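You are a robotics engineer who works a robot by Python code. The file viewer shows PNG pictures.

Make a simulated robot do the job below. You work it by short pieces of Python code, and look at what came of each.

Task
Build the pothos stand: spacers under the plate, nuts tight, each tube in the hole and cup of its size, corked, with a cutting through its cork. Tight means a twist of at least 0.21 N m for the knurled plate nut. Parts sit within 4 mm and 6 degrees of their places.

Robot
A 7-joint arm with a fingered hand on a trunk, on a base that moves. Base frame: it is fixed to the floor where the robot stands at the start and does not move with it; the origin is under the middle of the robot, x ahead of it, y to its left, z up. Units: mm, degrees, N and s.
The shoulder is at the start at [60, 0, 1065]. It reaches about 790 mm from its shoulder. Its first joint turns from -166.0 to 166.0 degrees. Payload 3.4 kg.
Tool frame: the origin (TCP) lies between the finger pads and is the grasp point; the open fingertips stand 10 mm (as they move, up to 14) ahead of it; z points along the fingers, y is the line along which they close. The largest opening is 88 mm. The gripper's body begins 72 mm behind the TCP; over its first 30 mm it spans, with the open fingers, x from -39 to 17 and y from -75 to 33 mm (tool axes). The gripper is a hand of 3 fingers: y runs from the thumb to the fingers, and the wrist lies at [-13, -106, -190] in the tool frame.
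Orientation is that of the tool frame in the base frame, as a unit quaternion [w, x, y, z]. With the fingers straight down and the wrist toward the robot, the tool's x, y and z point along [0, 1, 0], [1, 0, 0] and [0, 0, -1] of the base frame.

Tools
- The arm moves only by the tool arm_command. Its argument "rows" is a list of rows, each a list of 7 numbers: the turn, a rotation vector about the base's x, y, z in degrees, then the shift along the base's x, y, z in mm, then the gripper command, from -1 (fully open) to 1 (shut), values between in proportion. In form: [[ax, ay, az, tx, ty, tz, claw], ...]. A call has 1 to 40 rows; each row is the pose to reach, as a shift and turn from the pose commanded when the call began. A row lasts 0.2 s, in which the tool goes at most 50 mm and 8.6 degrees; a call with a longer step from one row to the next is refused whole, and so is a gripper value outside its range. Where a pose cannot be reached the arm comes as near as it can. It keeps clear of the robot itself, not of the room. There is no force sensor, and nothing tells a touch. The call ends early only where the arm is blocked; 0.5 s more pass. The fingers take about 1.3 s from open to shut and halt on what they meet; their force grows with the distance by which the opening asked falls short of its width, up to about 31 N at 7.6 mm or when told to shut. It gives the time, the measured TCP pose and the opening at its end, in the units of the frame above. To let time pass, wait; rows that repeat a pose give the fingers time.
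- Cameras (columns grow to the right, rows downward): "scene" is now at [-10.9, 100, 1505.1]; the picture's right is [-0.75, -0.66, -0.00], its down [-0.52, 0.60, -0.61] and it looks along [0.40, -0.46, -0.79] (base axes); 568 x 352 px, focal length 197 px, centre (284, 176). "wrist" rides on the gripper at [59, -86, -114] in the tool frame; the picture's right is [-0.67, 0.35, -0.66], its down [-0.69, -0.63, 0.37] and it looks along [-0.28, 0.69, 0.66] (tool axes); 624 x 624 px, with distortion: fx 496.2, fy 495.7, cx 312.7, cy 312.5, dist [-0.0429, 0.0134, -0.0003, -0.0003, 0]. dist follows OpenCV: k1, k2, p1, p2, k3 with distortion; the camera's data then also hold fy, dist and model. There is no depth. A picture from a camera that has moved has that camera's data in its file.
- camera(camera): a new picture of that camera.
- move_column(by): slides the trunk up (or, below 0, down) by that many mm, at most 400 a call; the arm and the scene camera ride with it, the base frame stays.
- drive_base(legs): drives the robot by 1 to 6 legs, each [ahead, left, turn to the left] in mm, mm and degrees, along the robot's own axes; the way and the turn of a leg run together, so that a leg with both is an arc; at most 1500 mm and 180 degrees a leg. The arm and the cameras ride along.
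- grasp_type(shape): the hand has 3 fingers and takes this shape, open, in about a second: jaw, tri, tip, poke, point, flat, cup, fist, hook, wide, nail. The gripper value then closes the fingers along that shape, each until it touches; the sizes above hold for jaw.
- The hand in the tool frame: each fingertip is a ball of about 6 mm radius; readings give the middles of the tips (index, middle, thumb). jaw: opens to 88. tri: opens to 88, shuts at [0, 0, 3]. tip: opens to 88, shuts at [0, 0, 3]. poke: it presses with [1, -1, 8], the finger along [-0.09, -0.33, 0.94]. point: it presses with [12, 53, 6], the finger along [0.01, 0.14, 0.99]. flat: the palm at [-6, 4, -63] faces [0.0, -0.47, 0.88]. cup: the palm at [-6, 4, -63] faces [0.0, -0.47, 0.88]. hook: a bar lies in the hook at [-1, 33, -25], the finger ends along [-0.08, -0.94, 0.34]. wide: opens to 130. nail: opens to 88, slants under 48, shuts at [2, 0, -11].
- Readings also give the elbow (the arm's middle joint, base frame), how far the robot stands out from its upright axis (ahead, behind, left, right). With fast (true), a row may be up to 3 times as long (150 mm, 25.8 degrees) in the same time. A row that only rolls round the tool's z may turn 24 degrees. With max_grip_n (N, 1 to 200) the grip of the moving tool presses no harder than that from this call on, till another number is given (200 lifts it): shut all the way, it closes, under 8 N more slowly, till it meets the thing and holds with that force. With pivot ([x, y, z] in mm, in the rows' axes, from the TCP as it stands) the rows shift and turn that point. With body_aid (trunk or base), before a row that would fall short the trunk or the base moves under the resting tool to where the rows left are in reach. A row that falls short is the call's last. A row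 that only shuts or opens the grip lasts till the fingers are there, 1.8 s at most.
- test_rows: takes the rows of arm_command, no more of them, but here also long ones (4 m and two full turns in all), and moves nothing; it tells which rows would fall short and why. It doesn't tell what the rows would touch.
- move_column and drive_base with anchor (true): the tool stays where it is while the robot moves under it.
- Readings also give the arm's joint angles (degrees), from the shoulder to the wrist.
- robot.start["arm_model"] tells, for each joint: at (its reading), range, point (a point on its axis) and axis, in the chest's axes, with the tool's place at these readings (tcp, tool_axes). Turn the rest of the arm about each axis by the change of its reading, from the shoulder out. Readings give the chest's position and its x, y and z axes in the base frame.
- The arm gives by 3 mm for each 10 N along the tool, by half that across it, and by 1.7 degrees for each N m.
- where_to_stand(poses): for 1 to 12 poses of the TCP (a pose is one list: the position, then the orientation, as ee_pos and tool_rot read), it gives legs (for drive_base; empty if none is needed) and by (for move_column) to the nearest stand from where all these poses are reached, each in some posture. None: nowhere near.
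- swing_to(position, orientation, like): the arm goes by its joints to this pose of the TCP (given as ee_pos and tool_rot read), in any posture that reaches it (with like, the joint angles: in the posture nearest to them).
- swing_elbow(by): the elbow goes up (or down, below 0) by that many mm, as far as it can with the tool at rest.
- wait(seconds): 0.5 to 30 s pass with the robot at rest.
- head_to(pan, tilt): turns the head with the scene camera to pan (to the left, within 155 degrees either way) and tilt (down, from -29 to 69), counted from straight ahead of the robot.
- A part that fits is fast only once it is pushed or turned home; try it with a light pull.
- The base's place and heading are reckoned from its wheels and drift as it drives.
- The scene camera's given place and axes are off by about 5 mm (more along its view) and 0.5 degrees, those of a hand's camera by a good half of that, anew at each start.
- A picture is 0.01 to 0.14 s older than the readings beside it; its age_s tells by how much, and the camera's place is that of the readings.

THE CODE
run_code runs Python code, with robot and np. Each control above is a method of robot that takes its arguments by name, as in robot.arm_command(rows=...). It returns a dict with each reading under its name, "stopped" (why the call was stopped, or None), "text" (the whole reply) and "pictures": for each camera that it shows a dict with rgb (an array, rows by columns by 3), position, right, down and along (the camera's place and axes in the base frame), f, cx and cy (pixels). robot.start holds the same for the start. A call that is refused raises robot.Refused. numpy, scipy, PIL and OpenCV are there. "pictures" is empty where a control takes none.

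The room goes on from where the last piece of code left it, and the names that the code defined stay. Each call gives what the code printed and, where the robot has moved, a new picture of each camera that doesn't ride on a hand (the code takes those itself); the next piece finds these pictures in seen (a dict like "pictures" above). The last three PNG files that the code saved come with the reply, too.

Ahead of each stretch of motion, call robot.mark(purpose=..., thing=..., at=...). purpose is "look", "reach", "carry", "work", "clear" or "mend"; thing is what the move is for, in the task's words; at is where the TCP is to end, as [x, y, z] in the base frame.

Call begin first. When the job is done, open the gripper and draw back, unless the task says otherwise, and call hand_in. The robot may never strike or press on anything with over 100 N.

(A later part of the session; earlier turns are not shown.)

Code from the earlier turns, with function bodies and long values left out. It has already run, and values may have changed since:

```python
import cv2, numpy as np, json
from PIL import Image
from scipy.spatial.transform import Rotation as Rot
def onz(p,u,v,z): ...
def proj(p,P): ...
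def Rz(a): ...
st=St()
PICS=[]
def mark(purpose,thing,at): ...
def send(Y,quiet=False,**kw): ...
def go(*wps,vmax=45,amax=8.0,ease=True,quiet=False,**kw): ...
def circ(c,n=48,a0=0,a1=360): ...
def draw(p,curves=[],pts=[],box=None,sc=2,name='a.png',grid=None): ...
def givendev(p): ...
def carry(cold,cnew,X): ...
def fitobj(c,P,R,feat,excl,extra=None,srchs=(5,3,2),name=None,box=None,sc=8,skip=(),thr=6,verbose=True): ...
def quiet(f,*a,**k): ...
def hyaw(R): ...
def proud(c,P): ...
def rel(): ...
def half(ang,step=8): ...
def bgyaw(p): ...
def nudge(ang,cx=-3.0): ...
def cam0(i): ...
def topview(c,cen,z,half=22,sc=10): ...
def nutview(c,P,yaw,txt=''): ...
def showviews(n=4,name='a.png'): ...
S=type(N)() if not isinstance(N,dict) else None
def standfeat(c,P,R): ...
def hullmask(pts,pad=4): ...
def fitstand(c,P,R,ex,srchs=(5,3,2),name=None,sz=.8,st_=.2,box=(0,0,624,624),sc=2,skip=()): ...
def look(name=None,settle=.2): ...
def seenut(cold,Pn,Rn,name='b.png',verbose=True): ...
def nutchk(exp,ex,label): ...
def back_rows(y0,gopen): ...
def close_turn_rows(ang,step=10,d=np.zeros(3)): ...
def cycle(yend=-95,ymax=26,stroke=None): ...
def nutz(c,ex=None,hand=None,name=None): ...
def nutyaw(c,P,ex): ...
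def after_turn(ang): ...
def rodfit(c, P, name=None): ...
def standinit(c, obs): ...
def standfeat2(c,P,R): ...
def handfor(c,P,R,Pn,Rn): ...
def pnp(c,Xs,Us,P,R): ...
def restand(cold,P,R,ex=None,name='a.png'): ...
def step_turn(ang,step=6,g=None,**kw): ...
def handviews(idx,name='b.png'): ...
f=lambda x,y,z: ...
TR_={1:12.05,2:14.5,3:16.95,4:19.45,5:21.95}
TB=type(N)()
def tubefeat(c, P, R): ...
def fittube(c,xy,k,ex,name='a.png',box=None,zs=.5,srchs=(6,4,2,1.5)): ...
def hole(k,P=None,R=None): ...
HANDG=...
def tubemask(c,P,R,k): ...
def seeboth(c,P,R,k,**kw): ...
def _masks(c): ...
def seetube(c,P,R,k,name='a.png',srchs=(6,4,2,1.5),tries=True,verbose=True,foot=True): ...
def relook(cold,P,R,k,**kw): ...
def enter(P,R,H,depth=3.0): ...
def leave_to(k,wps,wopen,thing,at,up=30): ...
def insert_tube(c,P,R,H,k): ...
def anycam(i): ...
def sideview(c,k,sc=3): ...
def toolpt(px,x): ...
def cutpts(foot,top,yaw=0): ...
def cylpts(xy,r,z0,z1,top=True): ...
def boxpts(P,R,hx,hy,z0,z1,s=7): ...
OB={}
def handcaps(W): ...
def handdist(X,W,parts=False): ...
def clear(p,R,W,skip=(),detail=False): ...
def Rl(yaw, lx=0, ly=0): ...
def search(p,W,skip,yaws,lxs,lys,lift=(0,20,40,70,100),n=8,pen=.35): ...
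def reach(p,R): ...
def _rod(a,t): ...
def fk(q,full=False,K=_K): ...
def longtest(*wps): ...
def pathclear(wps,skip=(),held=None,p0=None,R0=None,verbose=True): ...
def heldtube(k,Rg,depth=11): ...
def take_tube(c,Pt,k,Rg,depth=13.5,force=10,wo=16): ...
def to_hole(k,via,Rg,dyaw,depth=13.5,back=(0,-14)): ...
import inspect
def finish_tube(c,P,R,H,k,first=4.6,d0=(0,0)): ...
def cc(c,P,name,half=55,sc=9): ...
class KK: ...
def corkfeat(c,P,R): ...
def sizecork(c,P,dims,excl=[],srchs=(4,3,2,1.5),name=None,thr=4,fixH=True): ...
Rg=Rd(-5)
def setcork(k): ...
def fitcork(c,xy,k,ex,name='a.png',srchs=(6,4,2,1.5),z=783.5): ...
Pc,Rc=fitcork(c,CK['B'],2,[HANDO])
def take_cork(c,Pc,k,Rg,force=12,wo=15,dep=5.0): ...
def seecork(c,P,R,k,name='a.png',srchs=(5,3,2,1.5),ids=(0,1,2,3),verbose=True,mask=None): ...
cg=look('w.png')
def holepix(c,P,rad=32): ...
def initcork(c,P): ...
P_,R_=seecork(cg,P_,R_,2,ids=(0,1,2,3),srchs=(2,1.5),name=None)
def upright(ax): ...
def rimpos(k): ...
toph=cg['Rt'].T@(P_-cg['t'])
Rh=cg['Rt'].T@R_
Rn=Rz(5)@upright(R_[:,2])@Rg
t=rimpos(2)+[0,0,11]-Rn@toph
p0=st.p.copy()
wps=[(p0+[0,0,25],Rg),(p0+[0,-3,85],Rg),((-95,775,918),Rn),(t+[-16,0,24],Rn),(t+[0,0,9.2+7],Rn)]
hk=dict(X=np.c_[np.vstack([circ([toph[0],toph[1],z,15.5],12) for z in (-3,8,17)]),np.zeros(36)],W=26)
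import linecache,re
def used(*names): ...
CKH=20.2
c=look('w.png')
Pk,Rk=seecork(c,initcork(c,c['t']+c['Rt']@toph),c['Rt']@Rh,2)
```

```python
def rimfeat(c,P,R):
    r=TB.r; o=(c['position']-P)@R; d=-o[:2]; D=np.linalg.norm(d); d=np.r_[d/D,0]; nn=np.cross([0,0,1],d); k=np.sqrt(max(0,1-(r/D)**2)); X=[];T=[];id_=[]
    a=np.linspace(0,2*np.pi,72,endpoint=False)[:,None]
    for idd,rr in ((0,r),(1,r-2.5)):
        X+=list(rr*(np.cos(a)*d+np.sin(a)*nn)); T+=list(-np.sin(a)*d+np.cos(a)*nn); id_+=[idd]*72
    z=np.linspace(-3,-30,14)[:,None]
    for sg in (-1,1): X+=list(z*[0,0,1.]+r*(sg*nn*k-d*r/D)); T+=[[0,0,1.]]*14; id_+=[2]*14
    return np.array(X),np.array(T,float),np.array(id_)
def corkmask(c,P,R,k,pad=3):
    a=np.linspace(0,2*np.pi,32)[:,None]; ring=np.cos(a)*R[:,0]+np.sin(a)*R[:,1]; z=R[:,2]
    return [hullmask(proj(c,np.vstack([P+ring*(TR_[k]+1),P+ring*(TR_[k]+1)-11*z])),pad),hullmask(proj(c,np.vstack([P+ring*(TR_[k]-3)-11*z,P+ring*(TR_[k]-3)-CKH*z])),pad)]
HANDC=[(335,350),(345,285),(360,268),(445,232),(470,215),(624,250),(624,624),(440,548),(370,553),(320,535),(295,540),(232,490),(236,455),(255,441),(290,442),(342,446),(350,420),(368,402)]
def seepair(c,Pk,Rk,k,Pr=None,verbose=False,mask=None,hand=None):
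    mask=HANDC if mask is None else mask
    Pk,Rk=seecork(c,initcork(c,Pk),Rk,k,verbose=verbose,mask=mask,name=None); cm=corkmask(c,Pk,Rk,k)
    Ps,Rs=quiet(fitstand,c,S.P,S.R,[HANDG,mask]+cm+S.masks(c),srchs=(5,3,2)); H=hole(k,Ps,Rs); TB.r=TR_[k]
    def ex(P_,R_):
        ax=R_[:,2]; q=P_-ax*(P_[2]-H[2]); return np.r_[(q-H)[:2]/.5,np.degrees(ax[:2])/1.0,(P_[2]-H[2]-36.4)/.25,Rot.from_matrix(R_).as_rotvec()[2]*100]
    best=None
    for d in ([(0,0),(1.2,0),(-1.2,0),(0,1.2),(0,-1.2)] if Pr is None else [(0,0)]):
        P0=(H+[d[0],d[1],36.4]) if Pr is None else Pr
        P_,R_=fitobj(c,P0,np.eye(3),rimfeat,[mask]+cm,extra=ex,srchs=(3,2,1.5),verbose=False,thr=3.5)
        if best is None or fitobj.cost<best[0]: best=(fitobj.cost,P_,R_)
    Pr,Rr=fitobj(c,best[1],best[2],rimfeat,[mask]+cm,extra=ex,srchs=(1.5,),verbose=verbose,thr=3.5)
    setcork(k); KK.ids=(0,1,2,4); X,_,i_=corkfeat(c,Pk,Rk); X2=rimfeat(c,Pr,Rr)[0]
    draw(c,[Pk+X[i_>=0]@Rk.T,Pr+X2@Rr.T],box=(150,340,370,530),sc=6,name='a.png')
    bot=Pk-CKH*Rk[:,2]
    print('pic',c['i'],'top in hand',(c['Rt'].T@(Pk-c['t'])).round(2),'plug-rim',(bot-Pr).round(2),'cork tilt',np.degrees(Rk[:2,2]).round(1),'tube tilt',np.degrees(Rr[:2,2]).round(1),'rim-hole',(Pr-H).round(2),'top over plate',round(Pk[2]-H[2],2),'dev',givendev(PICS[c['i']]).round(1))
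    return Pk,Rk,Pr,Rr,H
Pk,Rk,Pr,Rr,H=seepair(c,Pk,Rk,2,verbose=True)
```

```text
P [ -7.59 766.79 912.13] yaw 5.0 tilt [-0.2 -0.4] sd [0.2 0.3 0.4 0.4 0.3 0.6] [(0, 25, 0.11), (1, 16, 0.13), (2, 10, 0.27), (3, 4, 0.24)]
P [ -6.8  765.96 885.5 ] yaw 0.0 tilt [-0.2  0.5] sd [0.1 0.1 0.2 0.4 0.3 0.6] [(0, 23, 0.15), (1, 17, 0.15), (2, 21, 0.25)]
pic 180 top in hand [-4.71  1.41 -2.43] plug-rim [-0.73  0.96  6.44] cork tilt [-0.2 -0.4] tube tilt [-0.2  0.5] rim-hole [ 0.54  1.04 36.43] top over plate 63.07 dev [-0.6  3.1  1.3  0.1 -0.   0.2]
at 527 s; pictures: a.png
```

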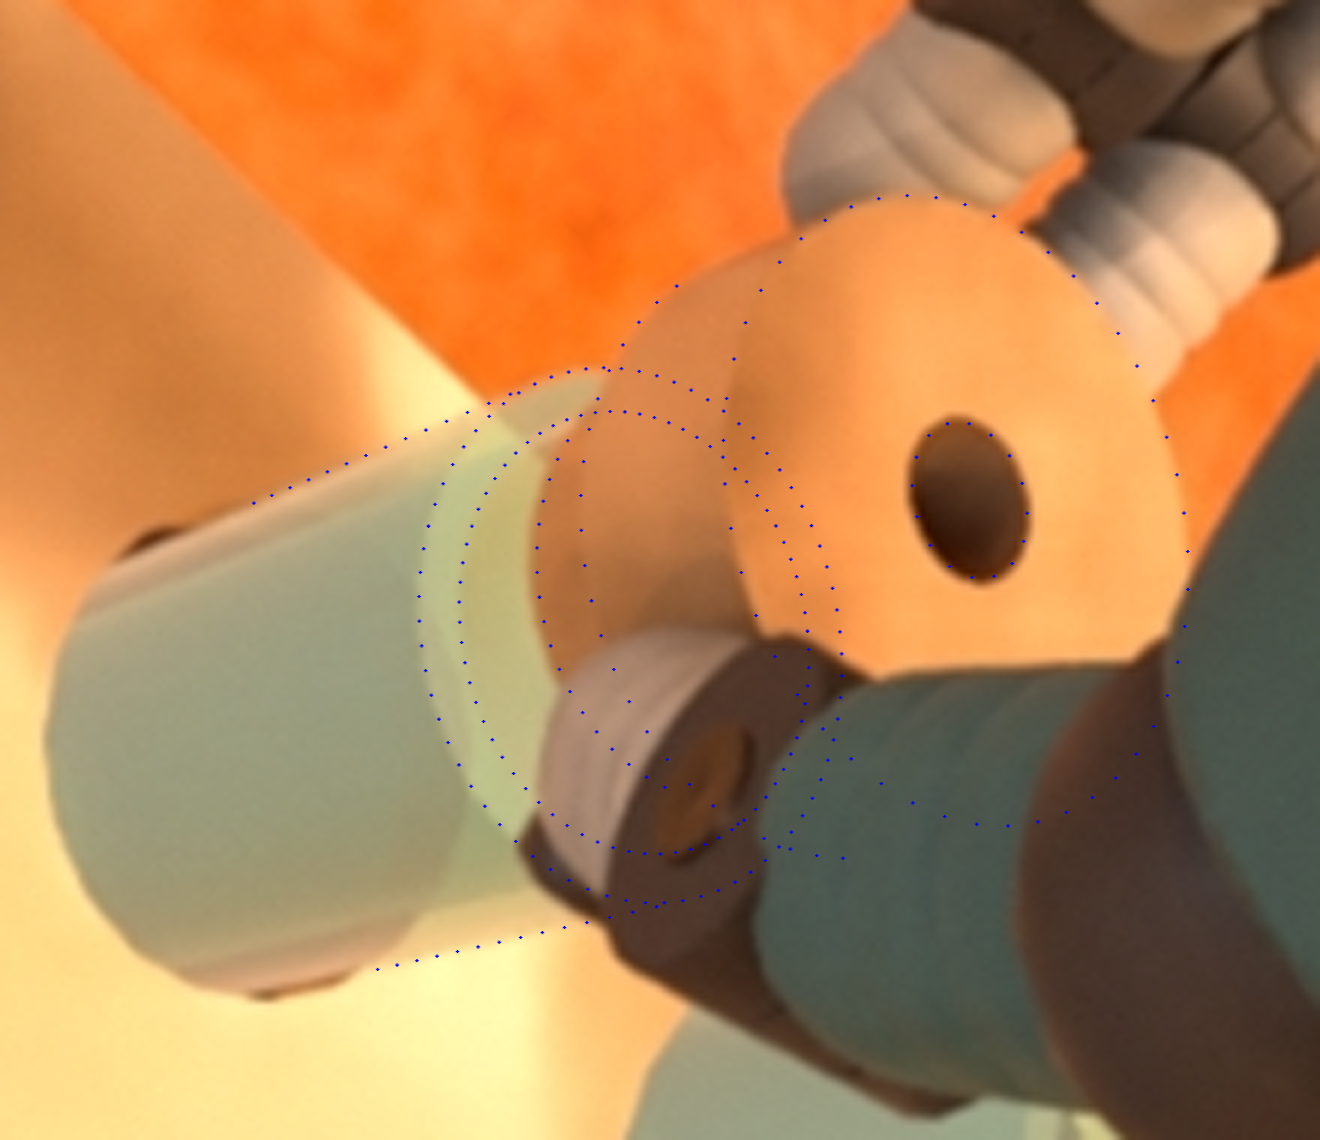

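```python
def repair(cold,Pk,Rk,Pr,k,**kw):
    cn=look(); Pk=carry(cold,cn,Pk)[0]; Rk=cn['Rt']@cold['Rt'].T@Rk
    return (cn,)+seepair(cn,Pk,Rk,k,**kw)
e=Pk-CKH*Rk[:,2]-Pr; g=st.g
send(np.array([[0,0,0,-e[0],-e[1],-3,g],[0,0,0,-e[0],-e[1],-e[2]+1.8,g]]))
c,Pk,Rk,Pr,Rr,H=repair(c,Pk,Rk,Pr,2)
```

```text
t 527.6 p [-11.8 761.3 903.3] dp [-0.7 -1.  -0.6] dR [-0.01 -0.22  0.15] w 23.8 q [ 24.  56.  60.  87. -91.  46.  68.] stop None
pic 181 top in hand [-4.69  1.37 -2.48] plug-rim [ 1.07 -1.57  0.96] cork tilt [ 0.  -0.4] tube tilt [0.  0.9] rim-hole [ 0.52  0.91 36.5 ] top over plate 57.66 dev [ 0.  -0.3  0.3  0.1  0.   0.2]
at 528 s; pictures: scene, a.png
```

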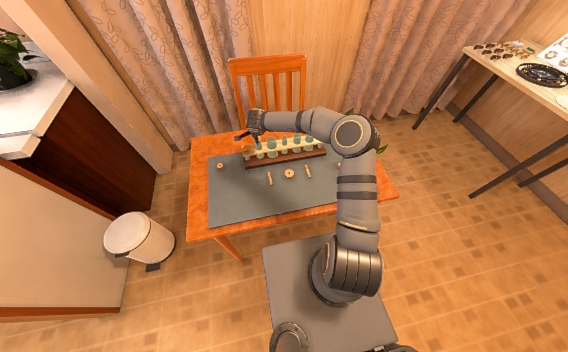

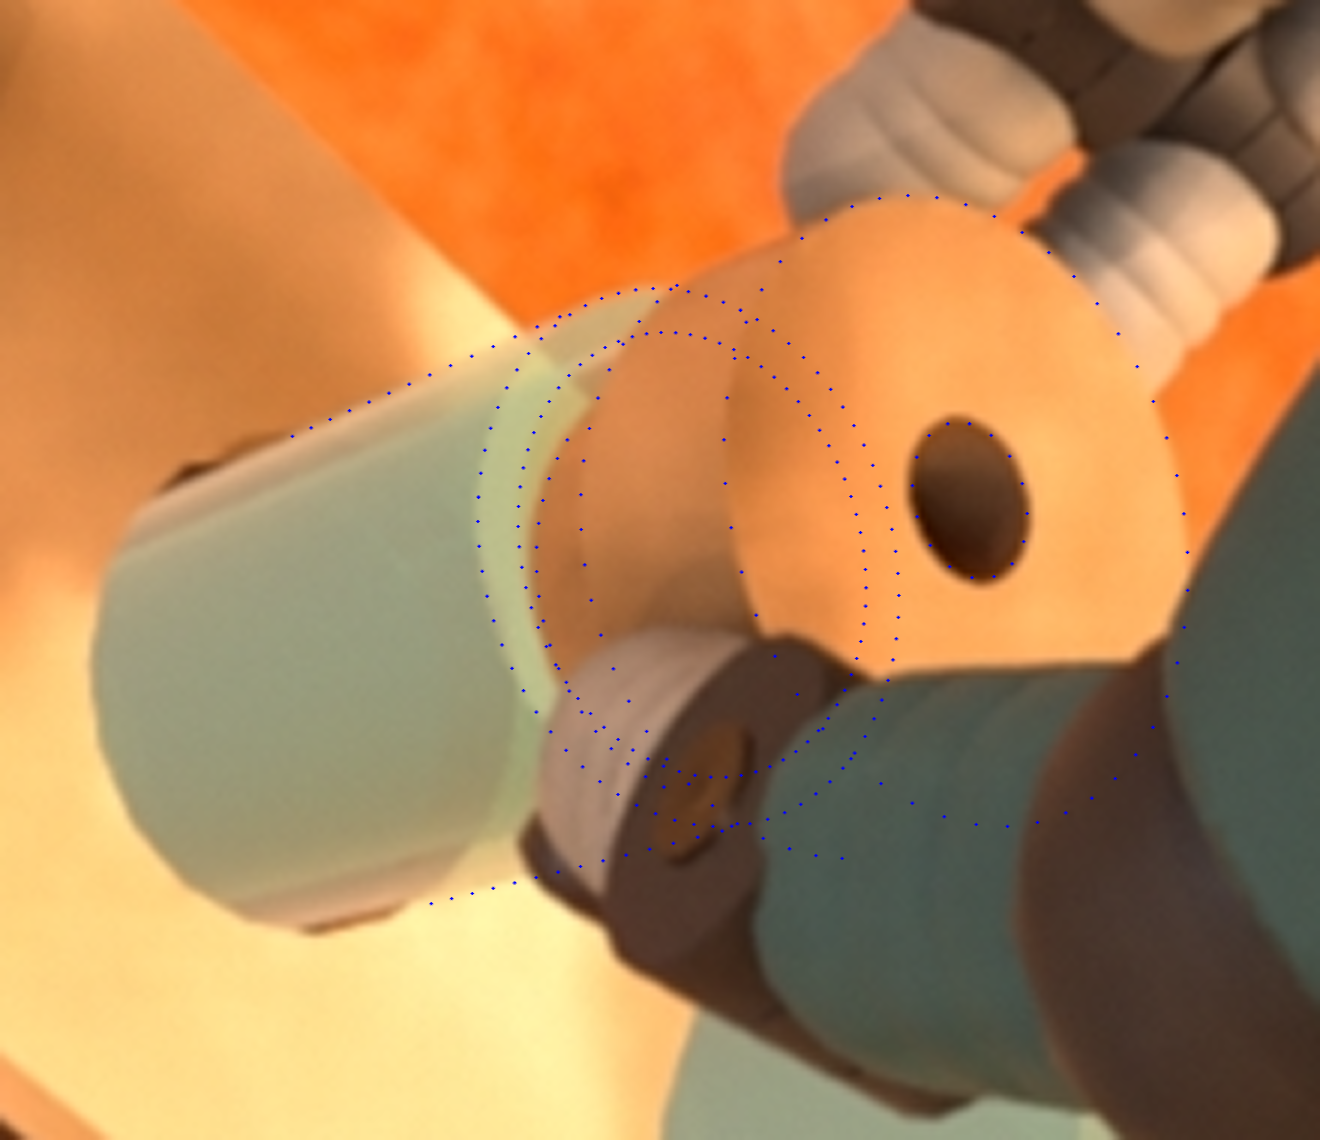

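```python
e=Pk-CKH*Rk[:,2]-Pr; g=st.g; d=-e[:2]
send(np.array([[0,0,0,*d,3,g],[0,0,0,*d,1,g],[0,0,0,*d,-1,g],[0,0,0,*d,-3.6,g]]))
c,Pk,Rk,Pr,Rr,H=repair(c,Pk,Rk,Pr,2)
```

```text
t 528.8 p [-12.8 764.6 899.3] dp [-0.6  0.8 -1. ] dR [-0.1  -0.15  0.15] w 24.8 q [ 23.  57.  59.  87. -92.  46.  68.] stop None
pic 182 top in hand [-4.7   1.26 -2.9 ] plug-rim [-0.02 -0.05 -2.31] cork tilt [-0.1  0.5] tube tilt [0.2 0.6] rim-hole [ 0.67  0.93 36.42] top over plate 54.31 dev [0.2 0.2 0.9 0.  0.  0.2]
at 529 s; pictures: scene, a.png
```

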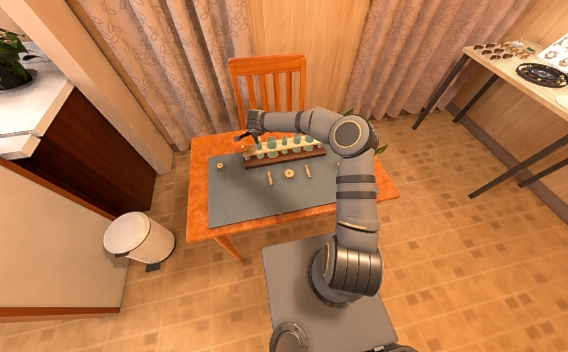

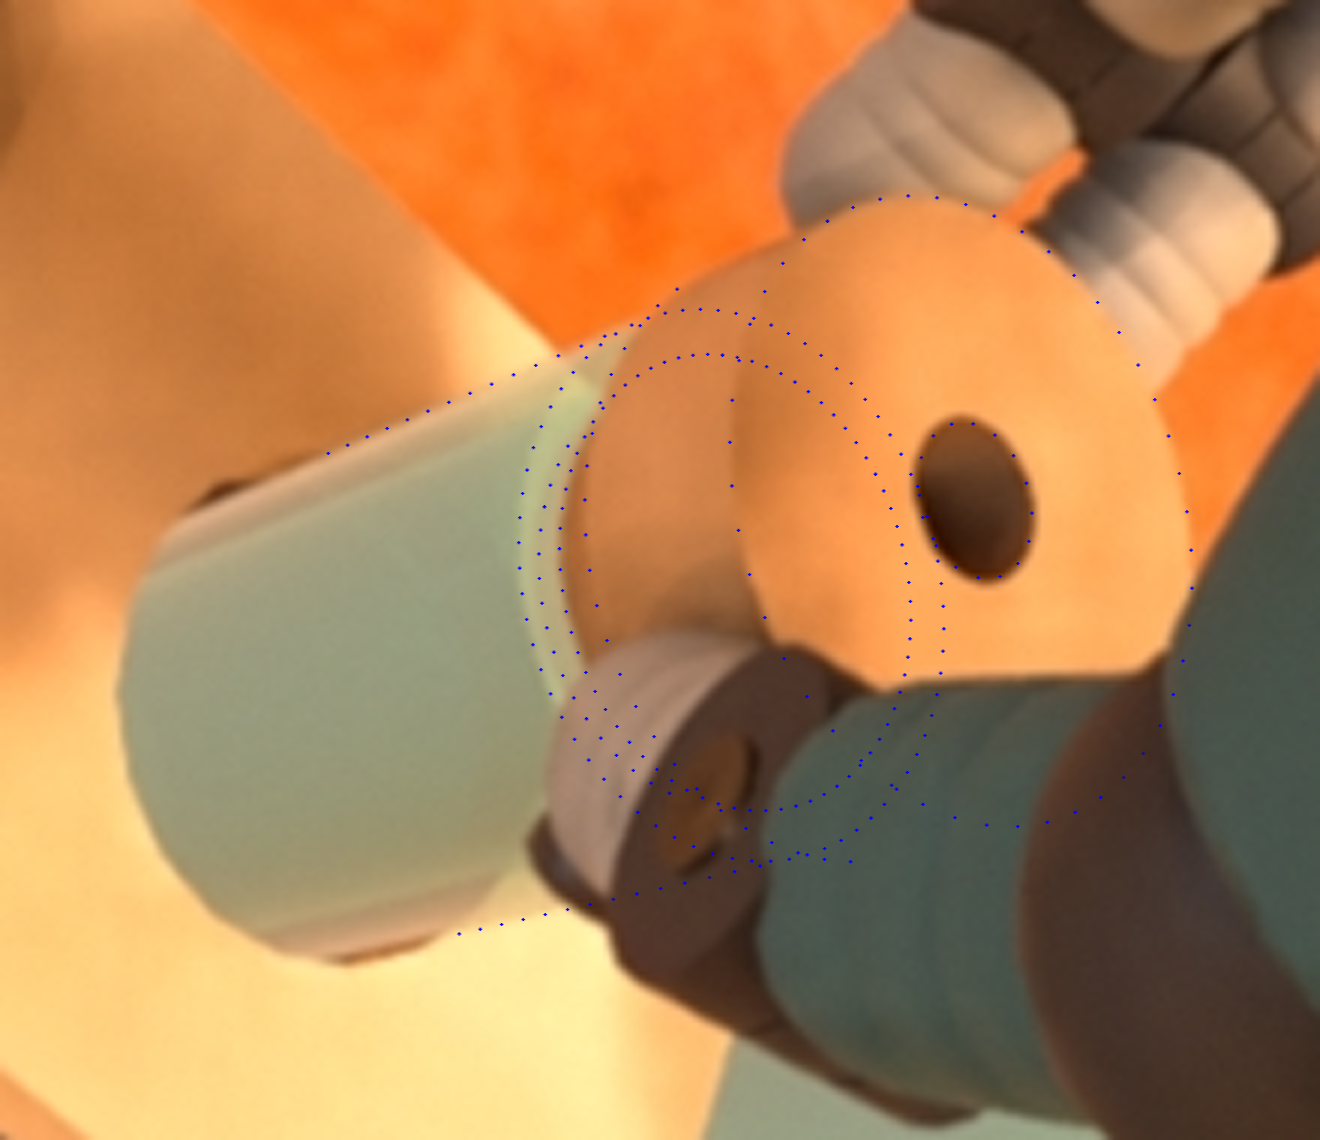

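```python
mark('work','cork of tube 2',st.p+[0,0,-9])
g=st.g; send(np.array([[0,0,0,0,0,z,g] for z in (-2.5,-5,-7.2,-8.6)])); print(st.r['fingertips'])
cn=look(); Pk=carry(c,cn,Pk)[0]; Rk=cn['Rt']@c['Rt'].T@Rk; c=cn
def seetop(c,Pk,Rk,k,mask=None):
    mask=HANDC if mask is None else mask
    Pk,Rk=seecork(c,initcork(c,Pk),Rk,k,verbose=False,mask=mask,name=None,ids=(0,1,2,3)); cm=corkmask(c,Pk,Rk,k)
    Ps,Rs=quiet(fitstand,c,S.P,S.R,[HANDG,mask]+cm+S.masks(c),srchs=(5,3,2)); H=hole(k,Ps,Rs)
    KK.ids=(0,1,2); X,_,i_=corkfeat(c,Pk,Rk)
    draw(c,[Pk+X[i_>=0]@Rk.T],box=(90,330,380,580),sc=4.6,name='a.png')
    print('pic',c['i'],'top in hand',(c['Rt'].T@(Pk-c['t'])).round(2),'cork tilt',np.degrees(Rk[:2,2]).round(1),'top-hole',(Pk-H).round(2),'dev',givendev(PICS[c['i']]).round(1),'stand',Ps.round(1))
    return Pk,Rk,H
Pk,Rk,H=seetop(c,Pk,Rk,2)
```

```text
t 529.9 p [-12.2 764.1 892.4] dp [-0.   0.2  0.7] dR [-0.1  -0.15  0.15] w 24.9 q [ 23.  58.  60.  87. -94.  46.  69.] stop None
[[5.2, 17.9, 3.5], [-9.5, 19.3, 2.8], [0.2, -17.4, 1.4]]
pic 183 top in hand [-4.93  1.57 -2.86] cork tilt [0.  0.1] top-hole [ 1.19  1.2  47.  ] dev [0.9 0.7 1.  0.1 0.  0.3] stand [107.6 762.8 848.4]
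at 530 s; pictures: scene, a.png
```

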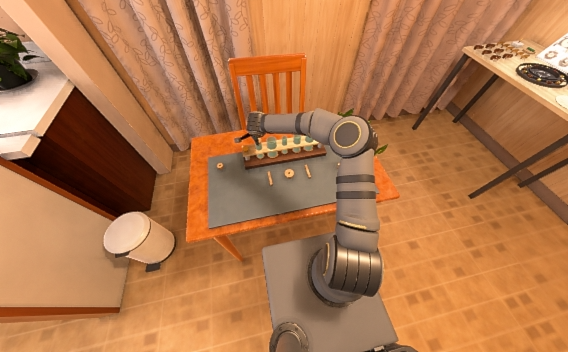

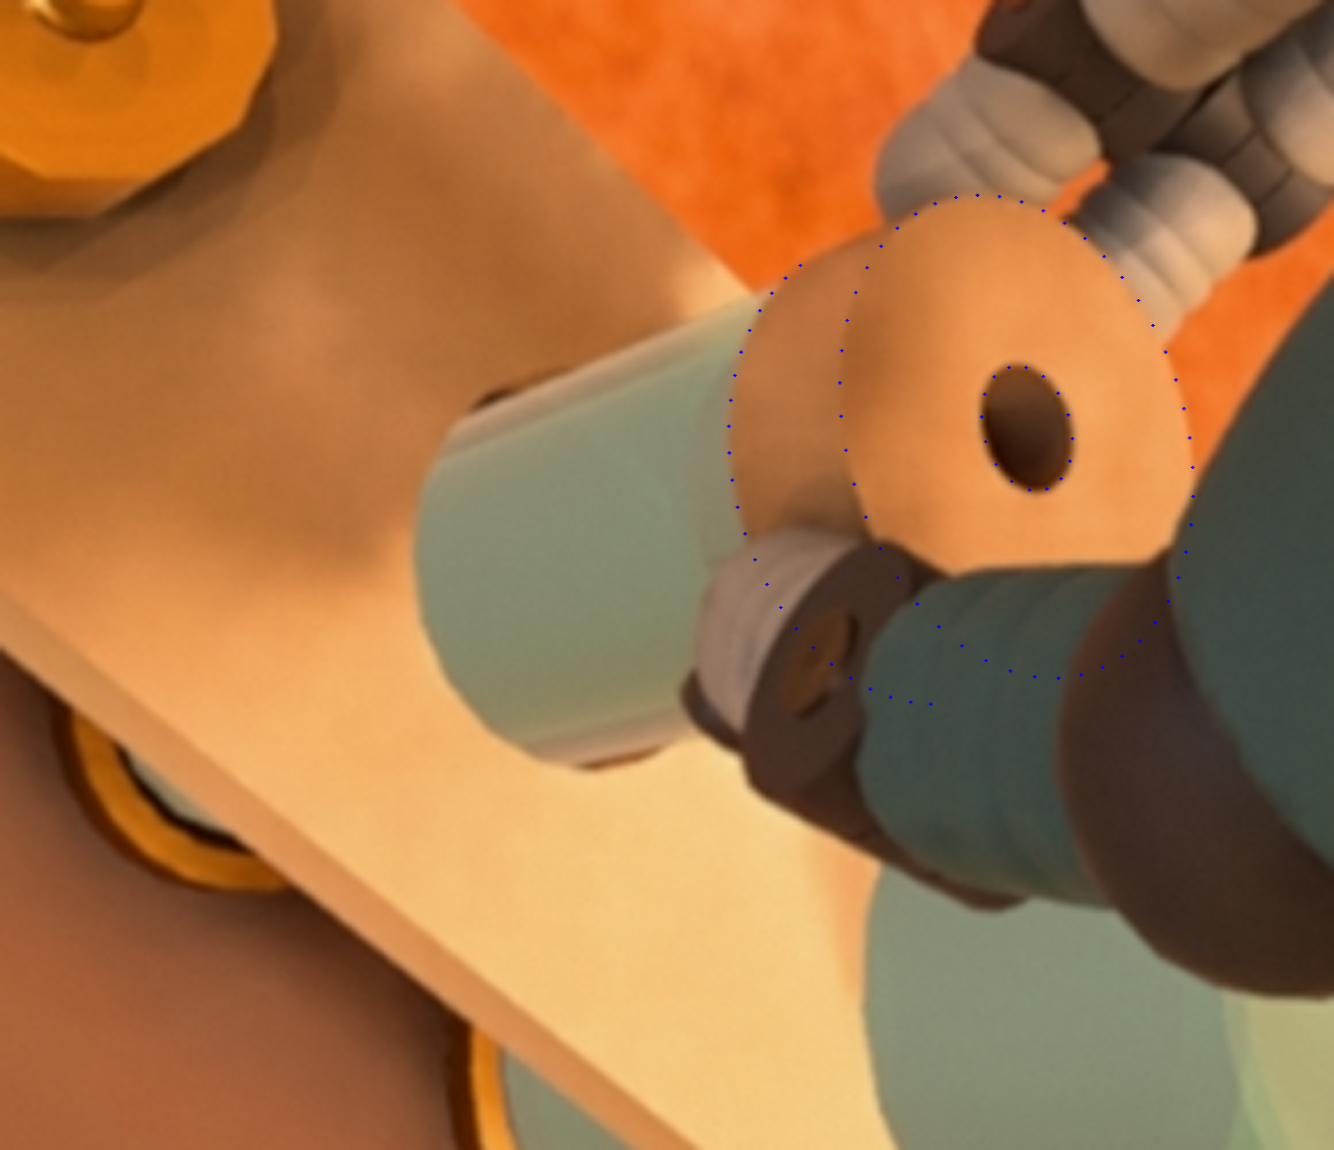

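```python
def press(c,Pk,Rk,k,zs):
    g=st.g; send(np.array([[0,0,0,0,0,z,g] for z in zs])); print(st.r['fingertips'])
    cn=look(); Pk=carry(c,cn,Pk)[0]; Rk=cn['Rt']@c['Rt'].T@Rk
    return (cn,)+seetop(cn,Pk,Rk,k)
c,Pk,Rk,H=press(c,Pk,Rk,2,(-1.7,-3.2))
import shutil; shutil.copy('a.png','b.png')
```

```text
t 530.7 p [-12.6 764.1 891.7] dp [-0.4  0.3  3.2] dR [-0.1  -0.15  0.15] w 25.3 q [ 23.  58.  59.  87. -94.  46.  69.] stop None
[[5.1, 16.0, 2.6], [-8.6, 19.1, 2.5], [-0.8, -18.3, 1.5]]
pic 184 top in hand [-5.63  1.51 -4.43] cork tilt [-0.2 -0. ] top-hole [ 0.73  1.19 47.  ] dev [-0.7  1.4  2.8  0.2 -0.   0.2] stand [107.9 762.9 848.5]
at 531 s; pictures: scene, a.png, b.png
```

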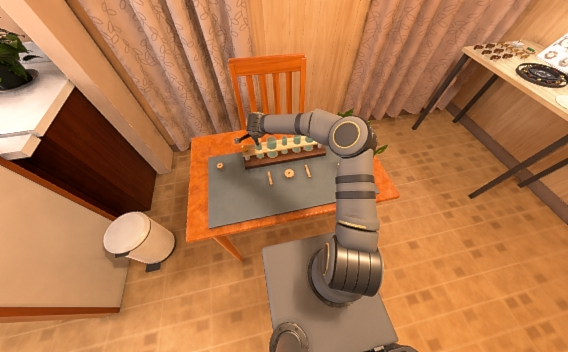

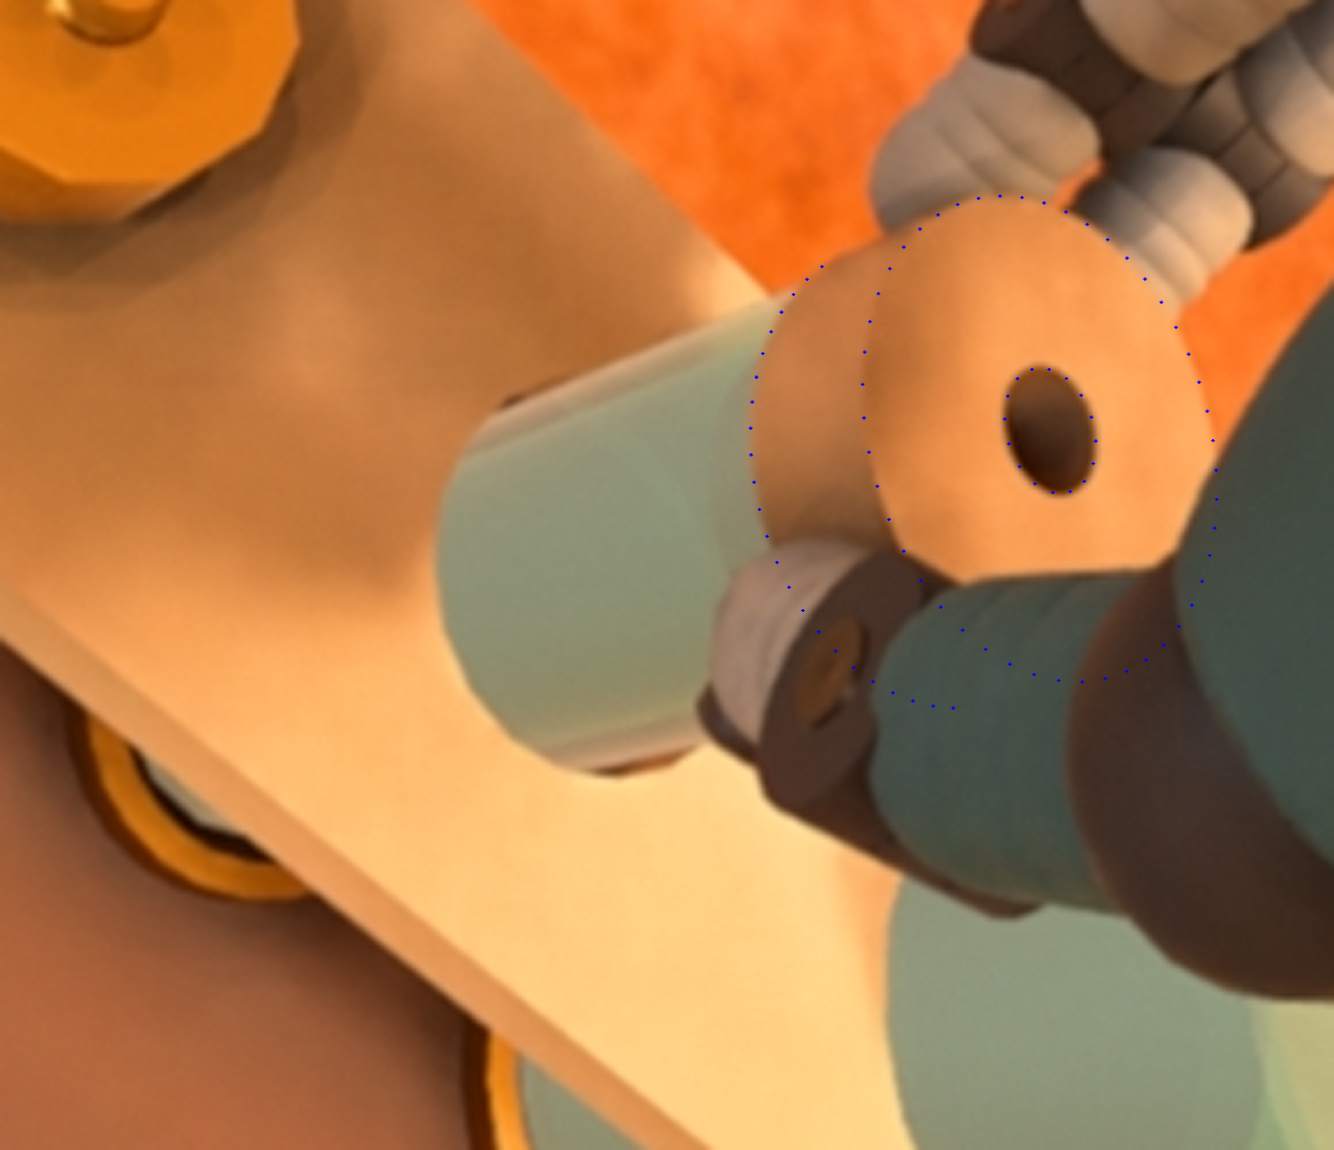

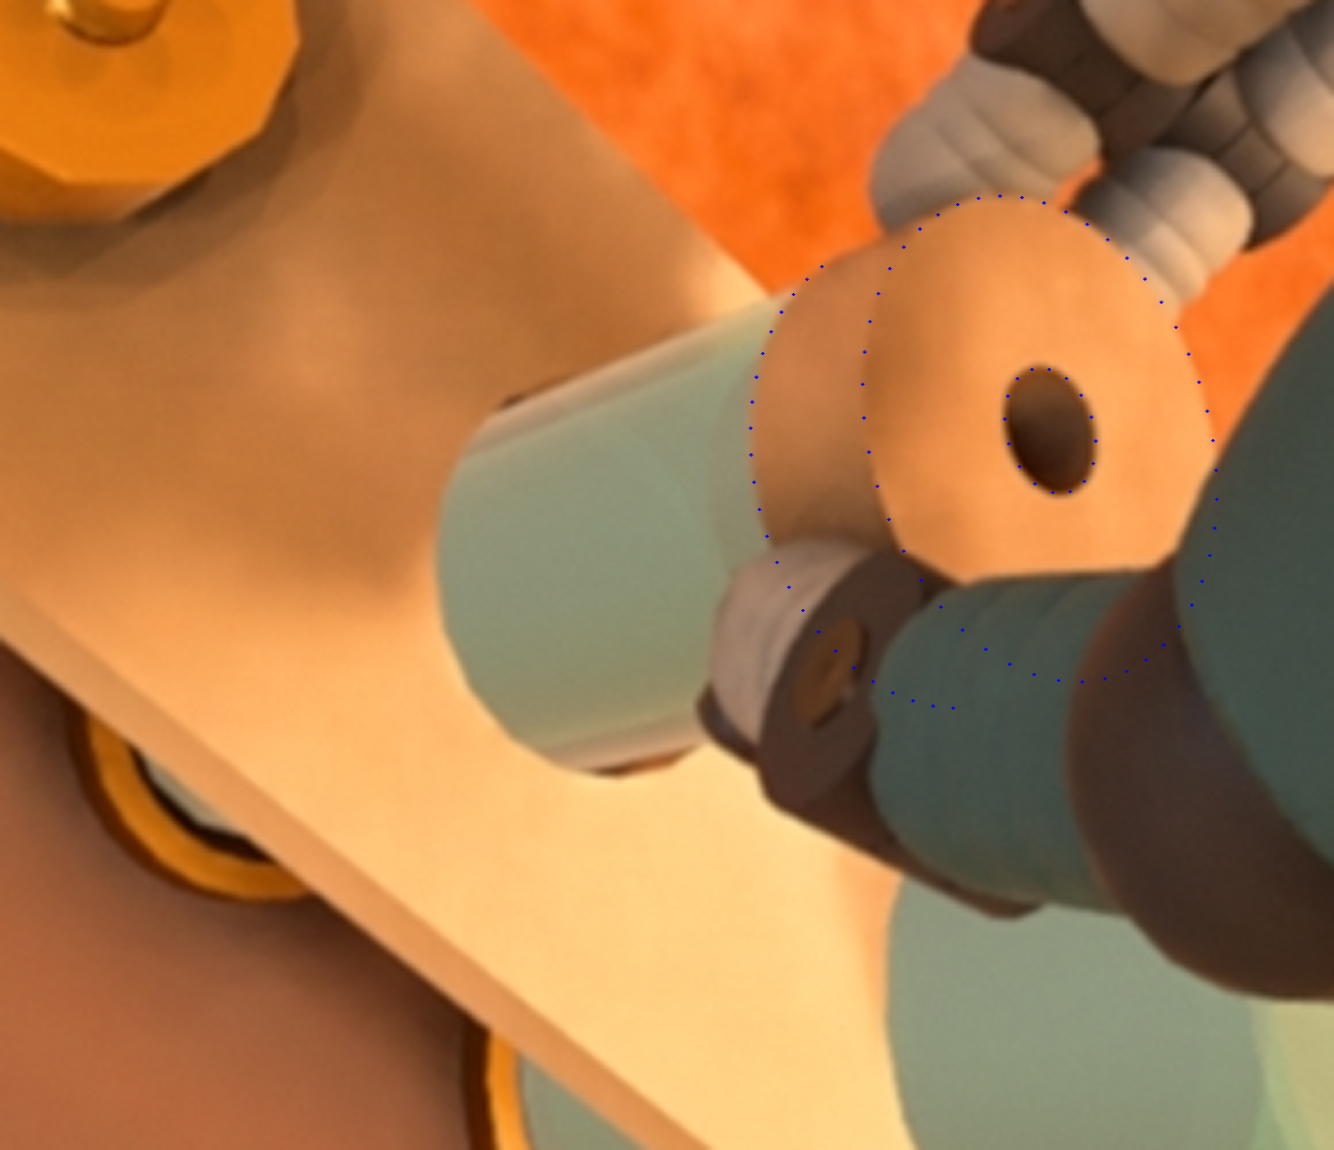

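```python
c,Pk,Rk,H=press(c,Pk,Rk,2,(2.5,4.8,6.6))
```

```text
t 531.8 p [-12.3 763.5 895.3] dp [-0.1 -0.3  0.2] dR [-0.2  -0.09  0.15] w 24.5 q [ 23.  58.  60.  87. -93.  46.  69.] stop None
[[5.2, 17.1, 3.7], [-8.6, 19.1, 2.5], [-0.1, -18.7, 3.3]]
pic 185 top in hand [-5.    1.32 -2.96] cork tilt [ 0.1 -0.3] top-hole [ 1.09  0.22 49.85] dev [-0.3  1.1  0.9  0.1 -0.1  0.2] stand [107.3 763.6 848.8]
at 532 s; pictures: scene, a.png
```

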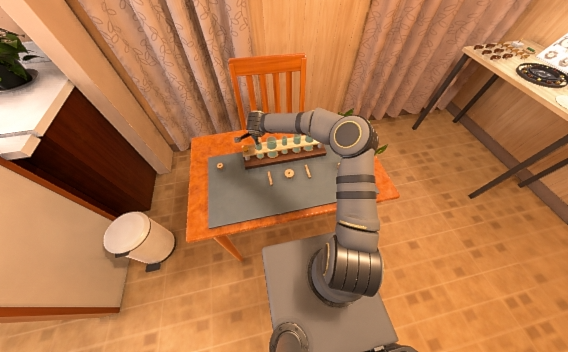

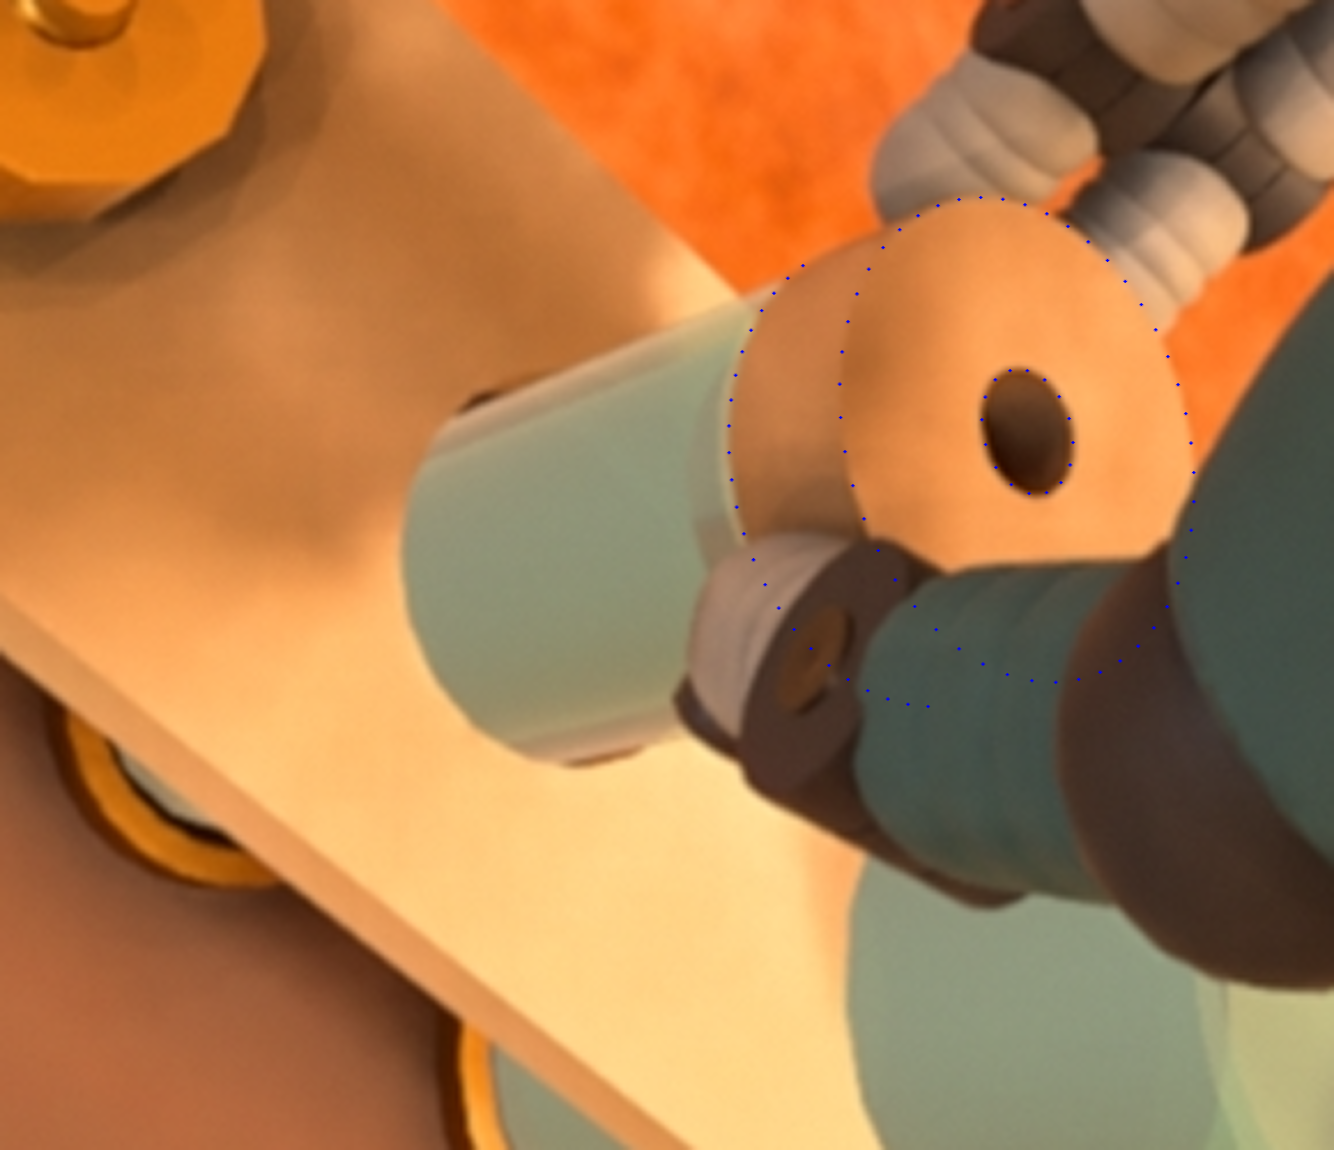

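```python
def rectify(c,Pc,half,res,z):
    us=np.arange(-half,half,res); U,V=np.meshgrid(Pc[0]+us,Pc[1]-us); q=proj(c,np.c_[U.ravel(),V.ravel(),np.full(U.size,z)]).astype(np.float32)
    return cv2.remap(c['rgb'],q[:,0].reshape(U.shape),q[:,1].reshape(U.shape),cv2.INTER_CUBIC)
ims=[];ims2=[]
for i in (180,181,182,183,184,185):
    ci=cam0(i); Ps,Rs=quiet(fitstand,ci,S.P,S.R,[HANDG,HANDC]+S.masks(ci),srchs=(5,3,2)); Hh=hole(2,Ps,Rs)
    ims.append(rectify(ci,Hh,21,.09,Hh[2])); ims2.append(rectify(ci,Hh,21,.09,Hh[2]-53.2))
    print(i,Hh.round(2),(ci['t']-PICS[i]['cp']).round(2),(ci['t']-Hh).round(2))
Image.fromarray(np.vstack([np.hstack(ims[:3]),np.hstack(ims[3:])])).save('a.png')
Image.fromarray(np.vstack([np.hstack(ims2[:3]),np.hstack(ims2[3:])])).save('b.png')
```

```text
180 [ -7.34 764.92 849.07] [-0.35  2.2   1.  ] [-4.88  0.52 60.48]
181 [ -8.4  763.88 848.77] [-0.28 -0.49 -0.11] [-3.02 -2.09 55.03]
182 [ -8.38 764.37 848.99] [-0.14  0.39 -0.06] [-3.98 -0.13 51.27]
183 [ -8.21 764.51 848.43] [0.34 0.37 0.69] [-3.67 -0.29 43.98]
184 [ -7.85 764.74 848.5 ] [-0.42  0.69  2.38] [-4.79 -0.2  42.39]
185 [ -8.53 765.2  848.82] [-0.15  0.32  0.44] [-3.84 -1.03 46.73]
at 532 s; pictures: a.png, b.png
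```

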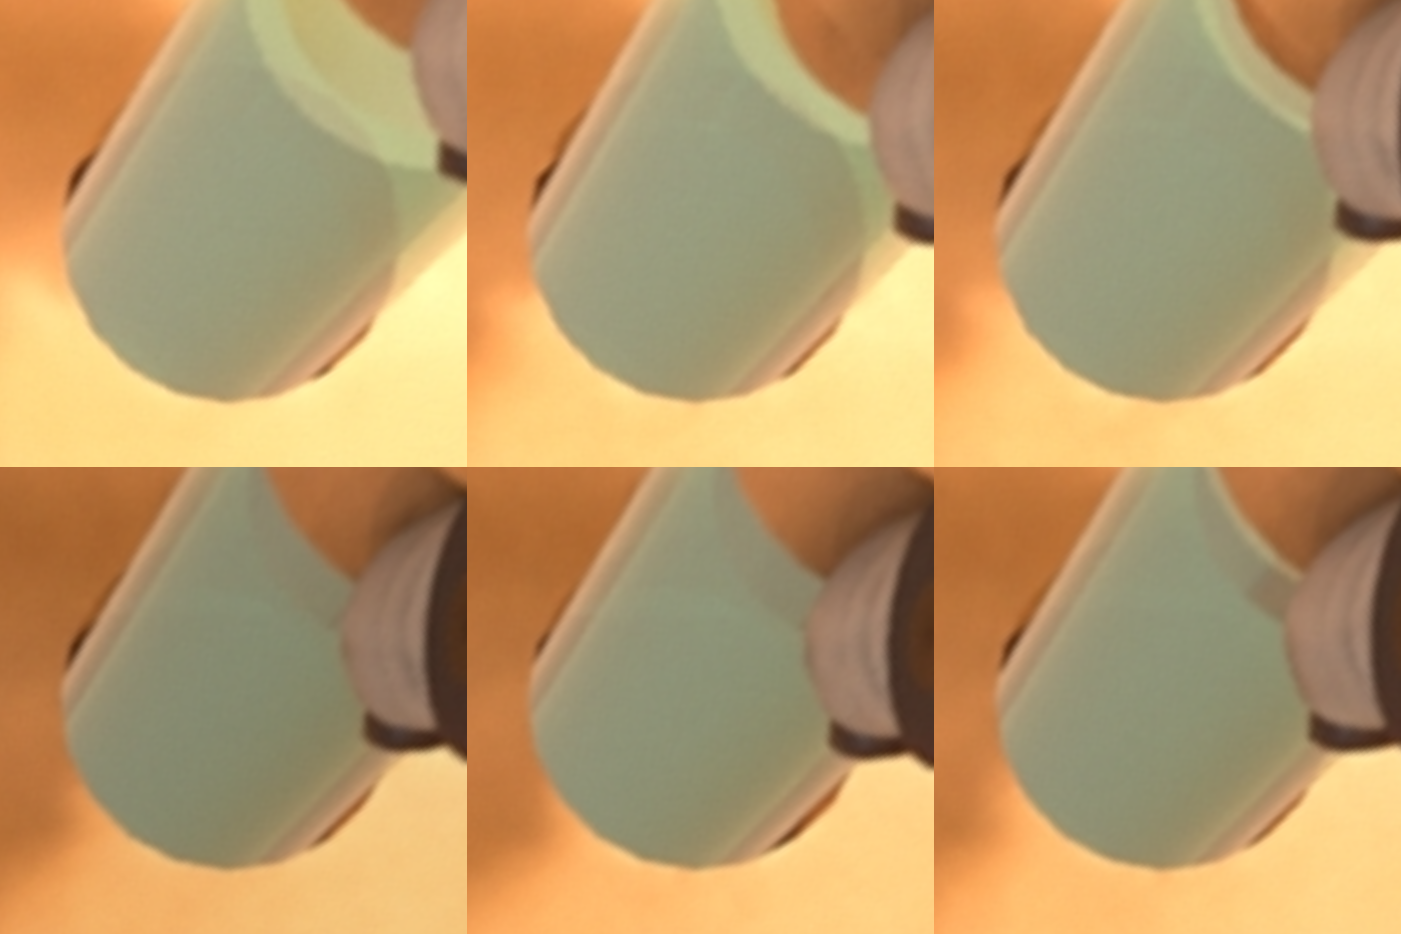

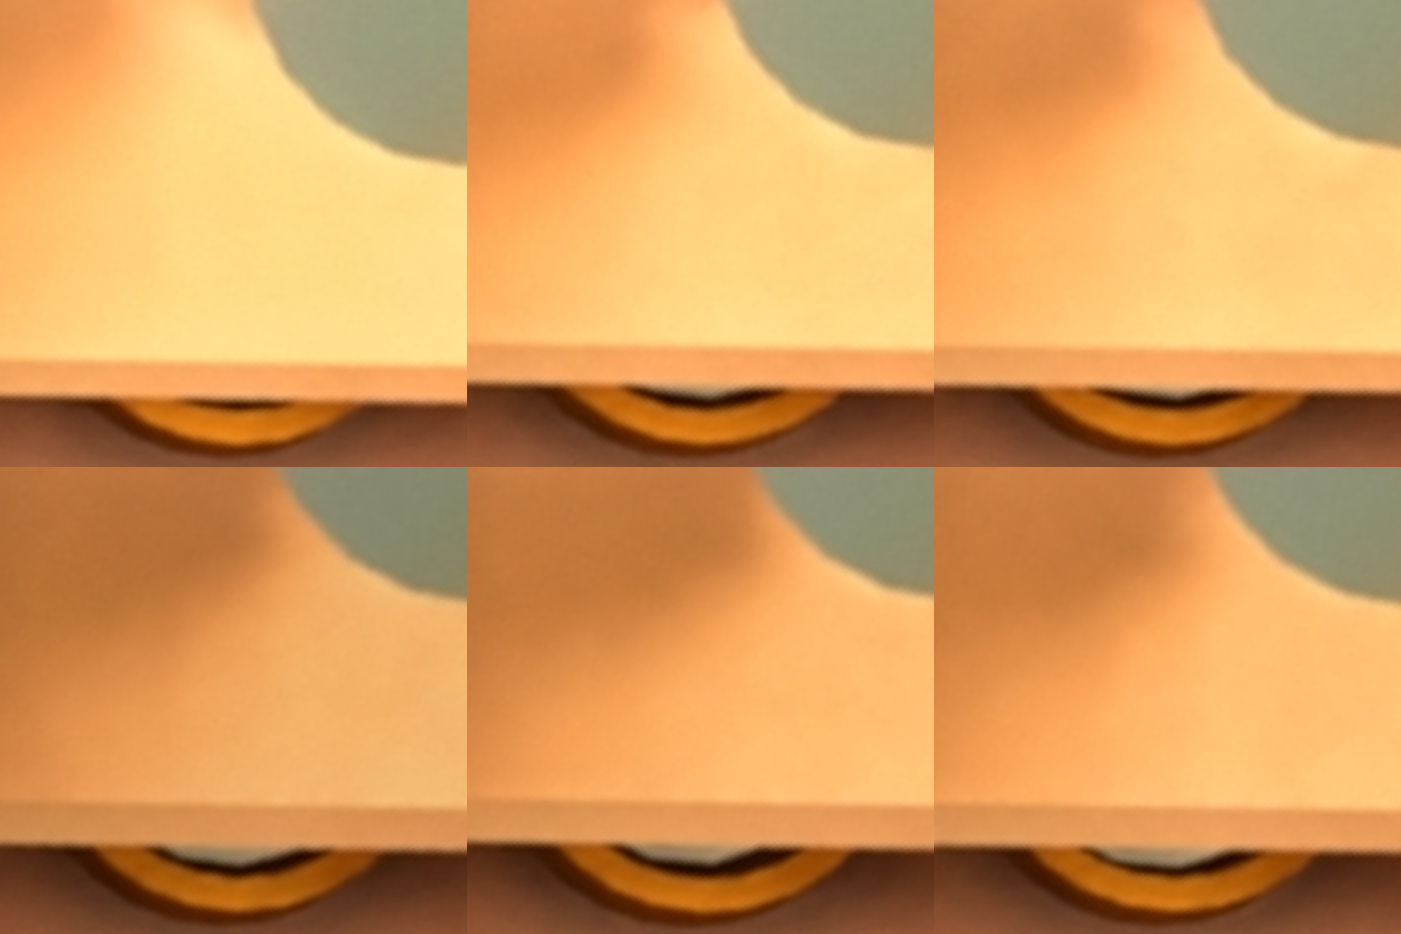

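```python
mark('work','cork of tube 2',st.p+[0,0,-5])
g=st.g; send(np.array([[0,0,0,0,0,z,g] for z in (4,8,9.5,8,5.5,2.5,-1.2)])); print(st.r['fingertips'])
cn=look(); Pk=carry(c,cn,Pk)[0]; Rk=cn['Rt']@c['Rt'].T@Rk; c=cn
Pk,Rk,H=seetop(c,Pk,Rk,2); print((c['t']-st.p).round(2))
```

```text
t 533.8 p [-13.1 762.4 894. ] dp [-0.8 -1.4  0.1] dR [-0.2  -0.09  0.15] w 24.4 q [ 23.  58.  59.  87. -93.  46.  69.] stop None
[[5.2, 17.1, 3.7], [-8.6, 19.1, 2.5], [-0.1, -18.7, 3.3]]
pic 186 top in hand [-4.97  1.2  -3.15] cork tilt [ 0.1 -0.2] top-hole [ 0.1   0.17 49.13] dev [ 0.7 -0.4  1.5  0.  -0.   0.1] stand [108.3 762.3 848.7]
[-0.04 -0.71  0.63]
at 534 s; pictures: scene, a.png
```

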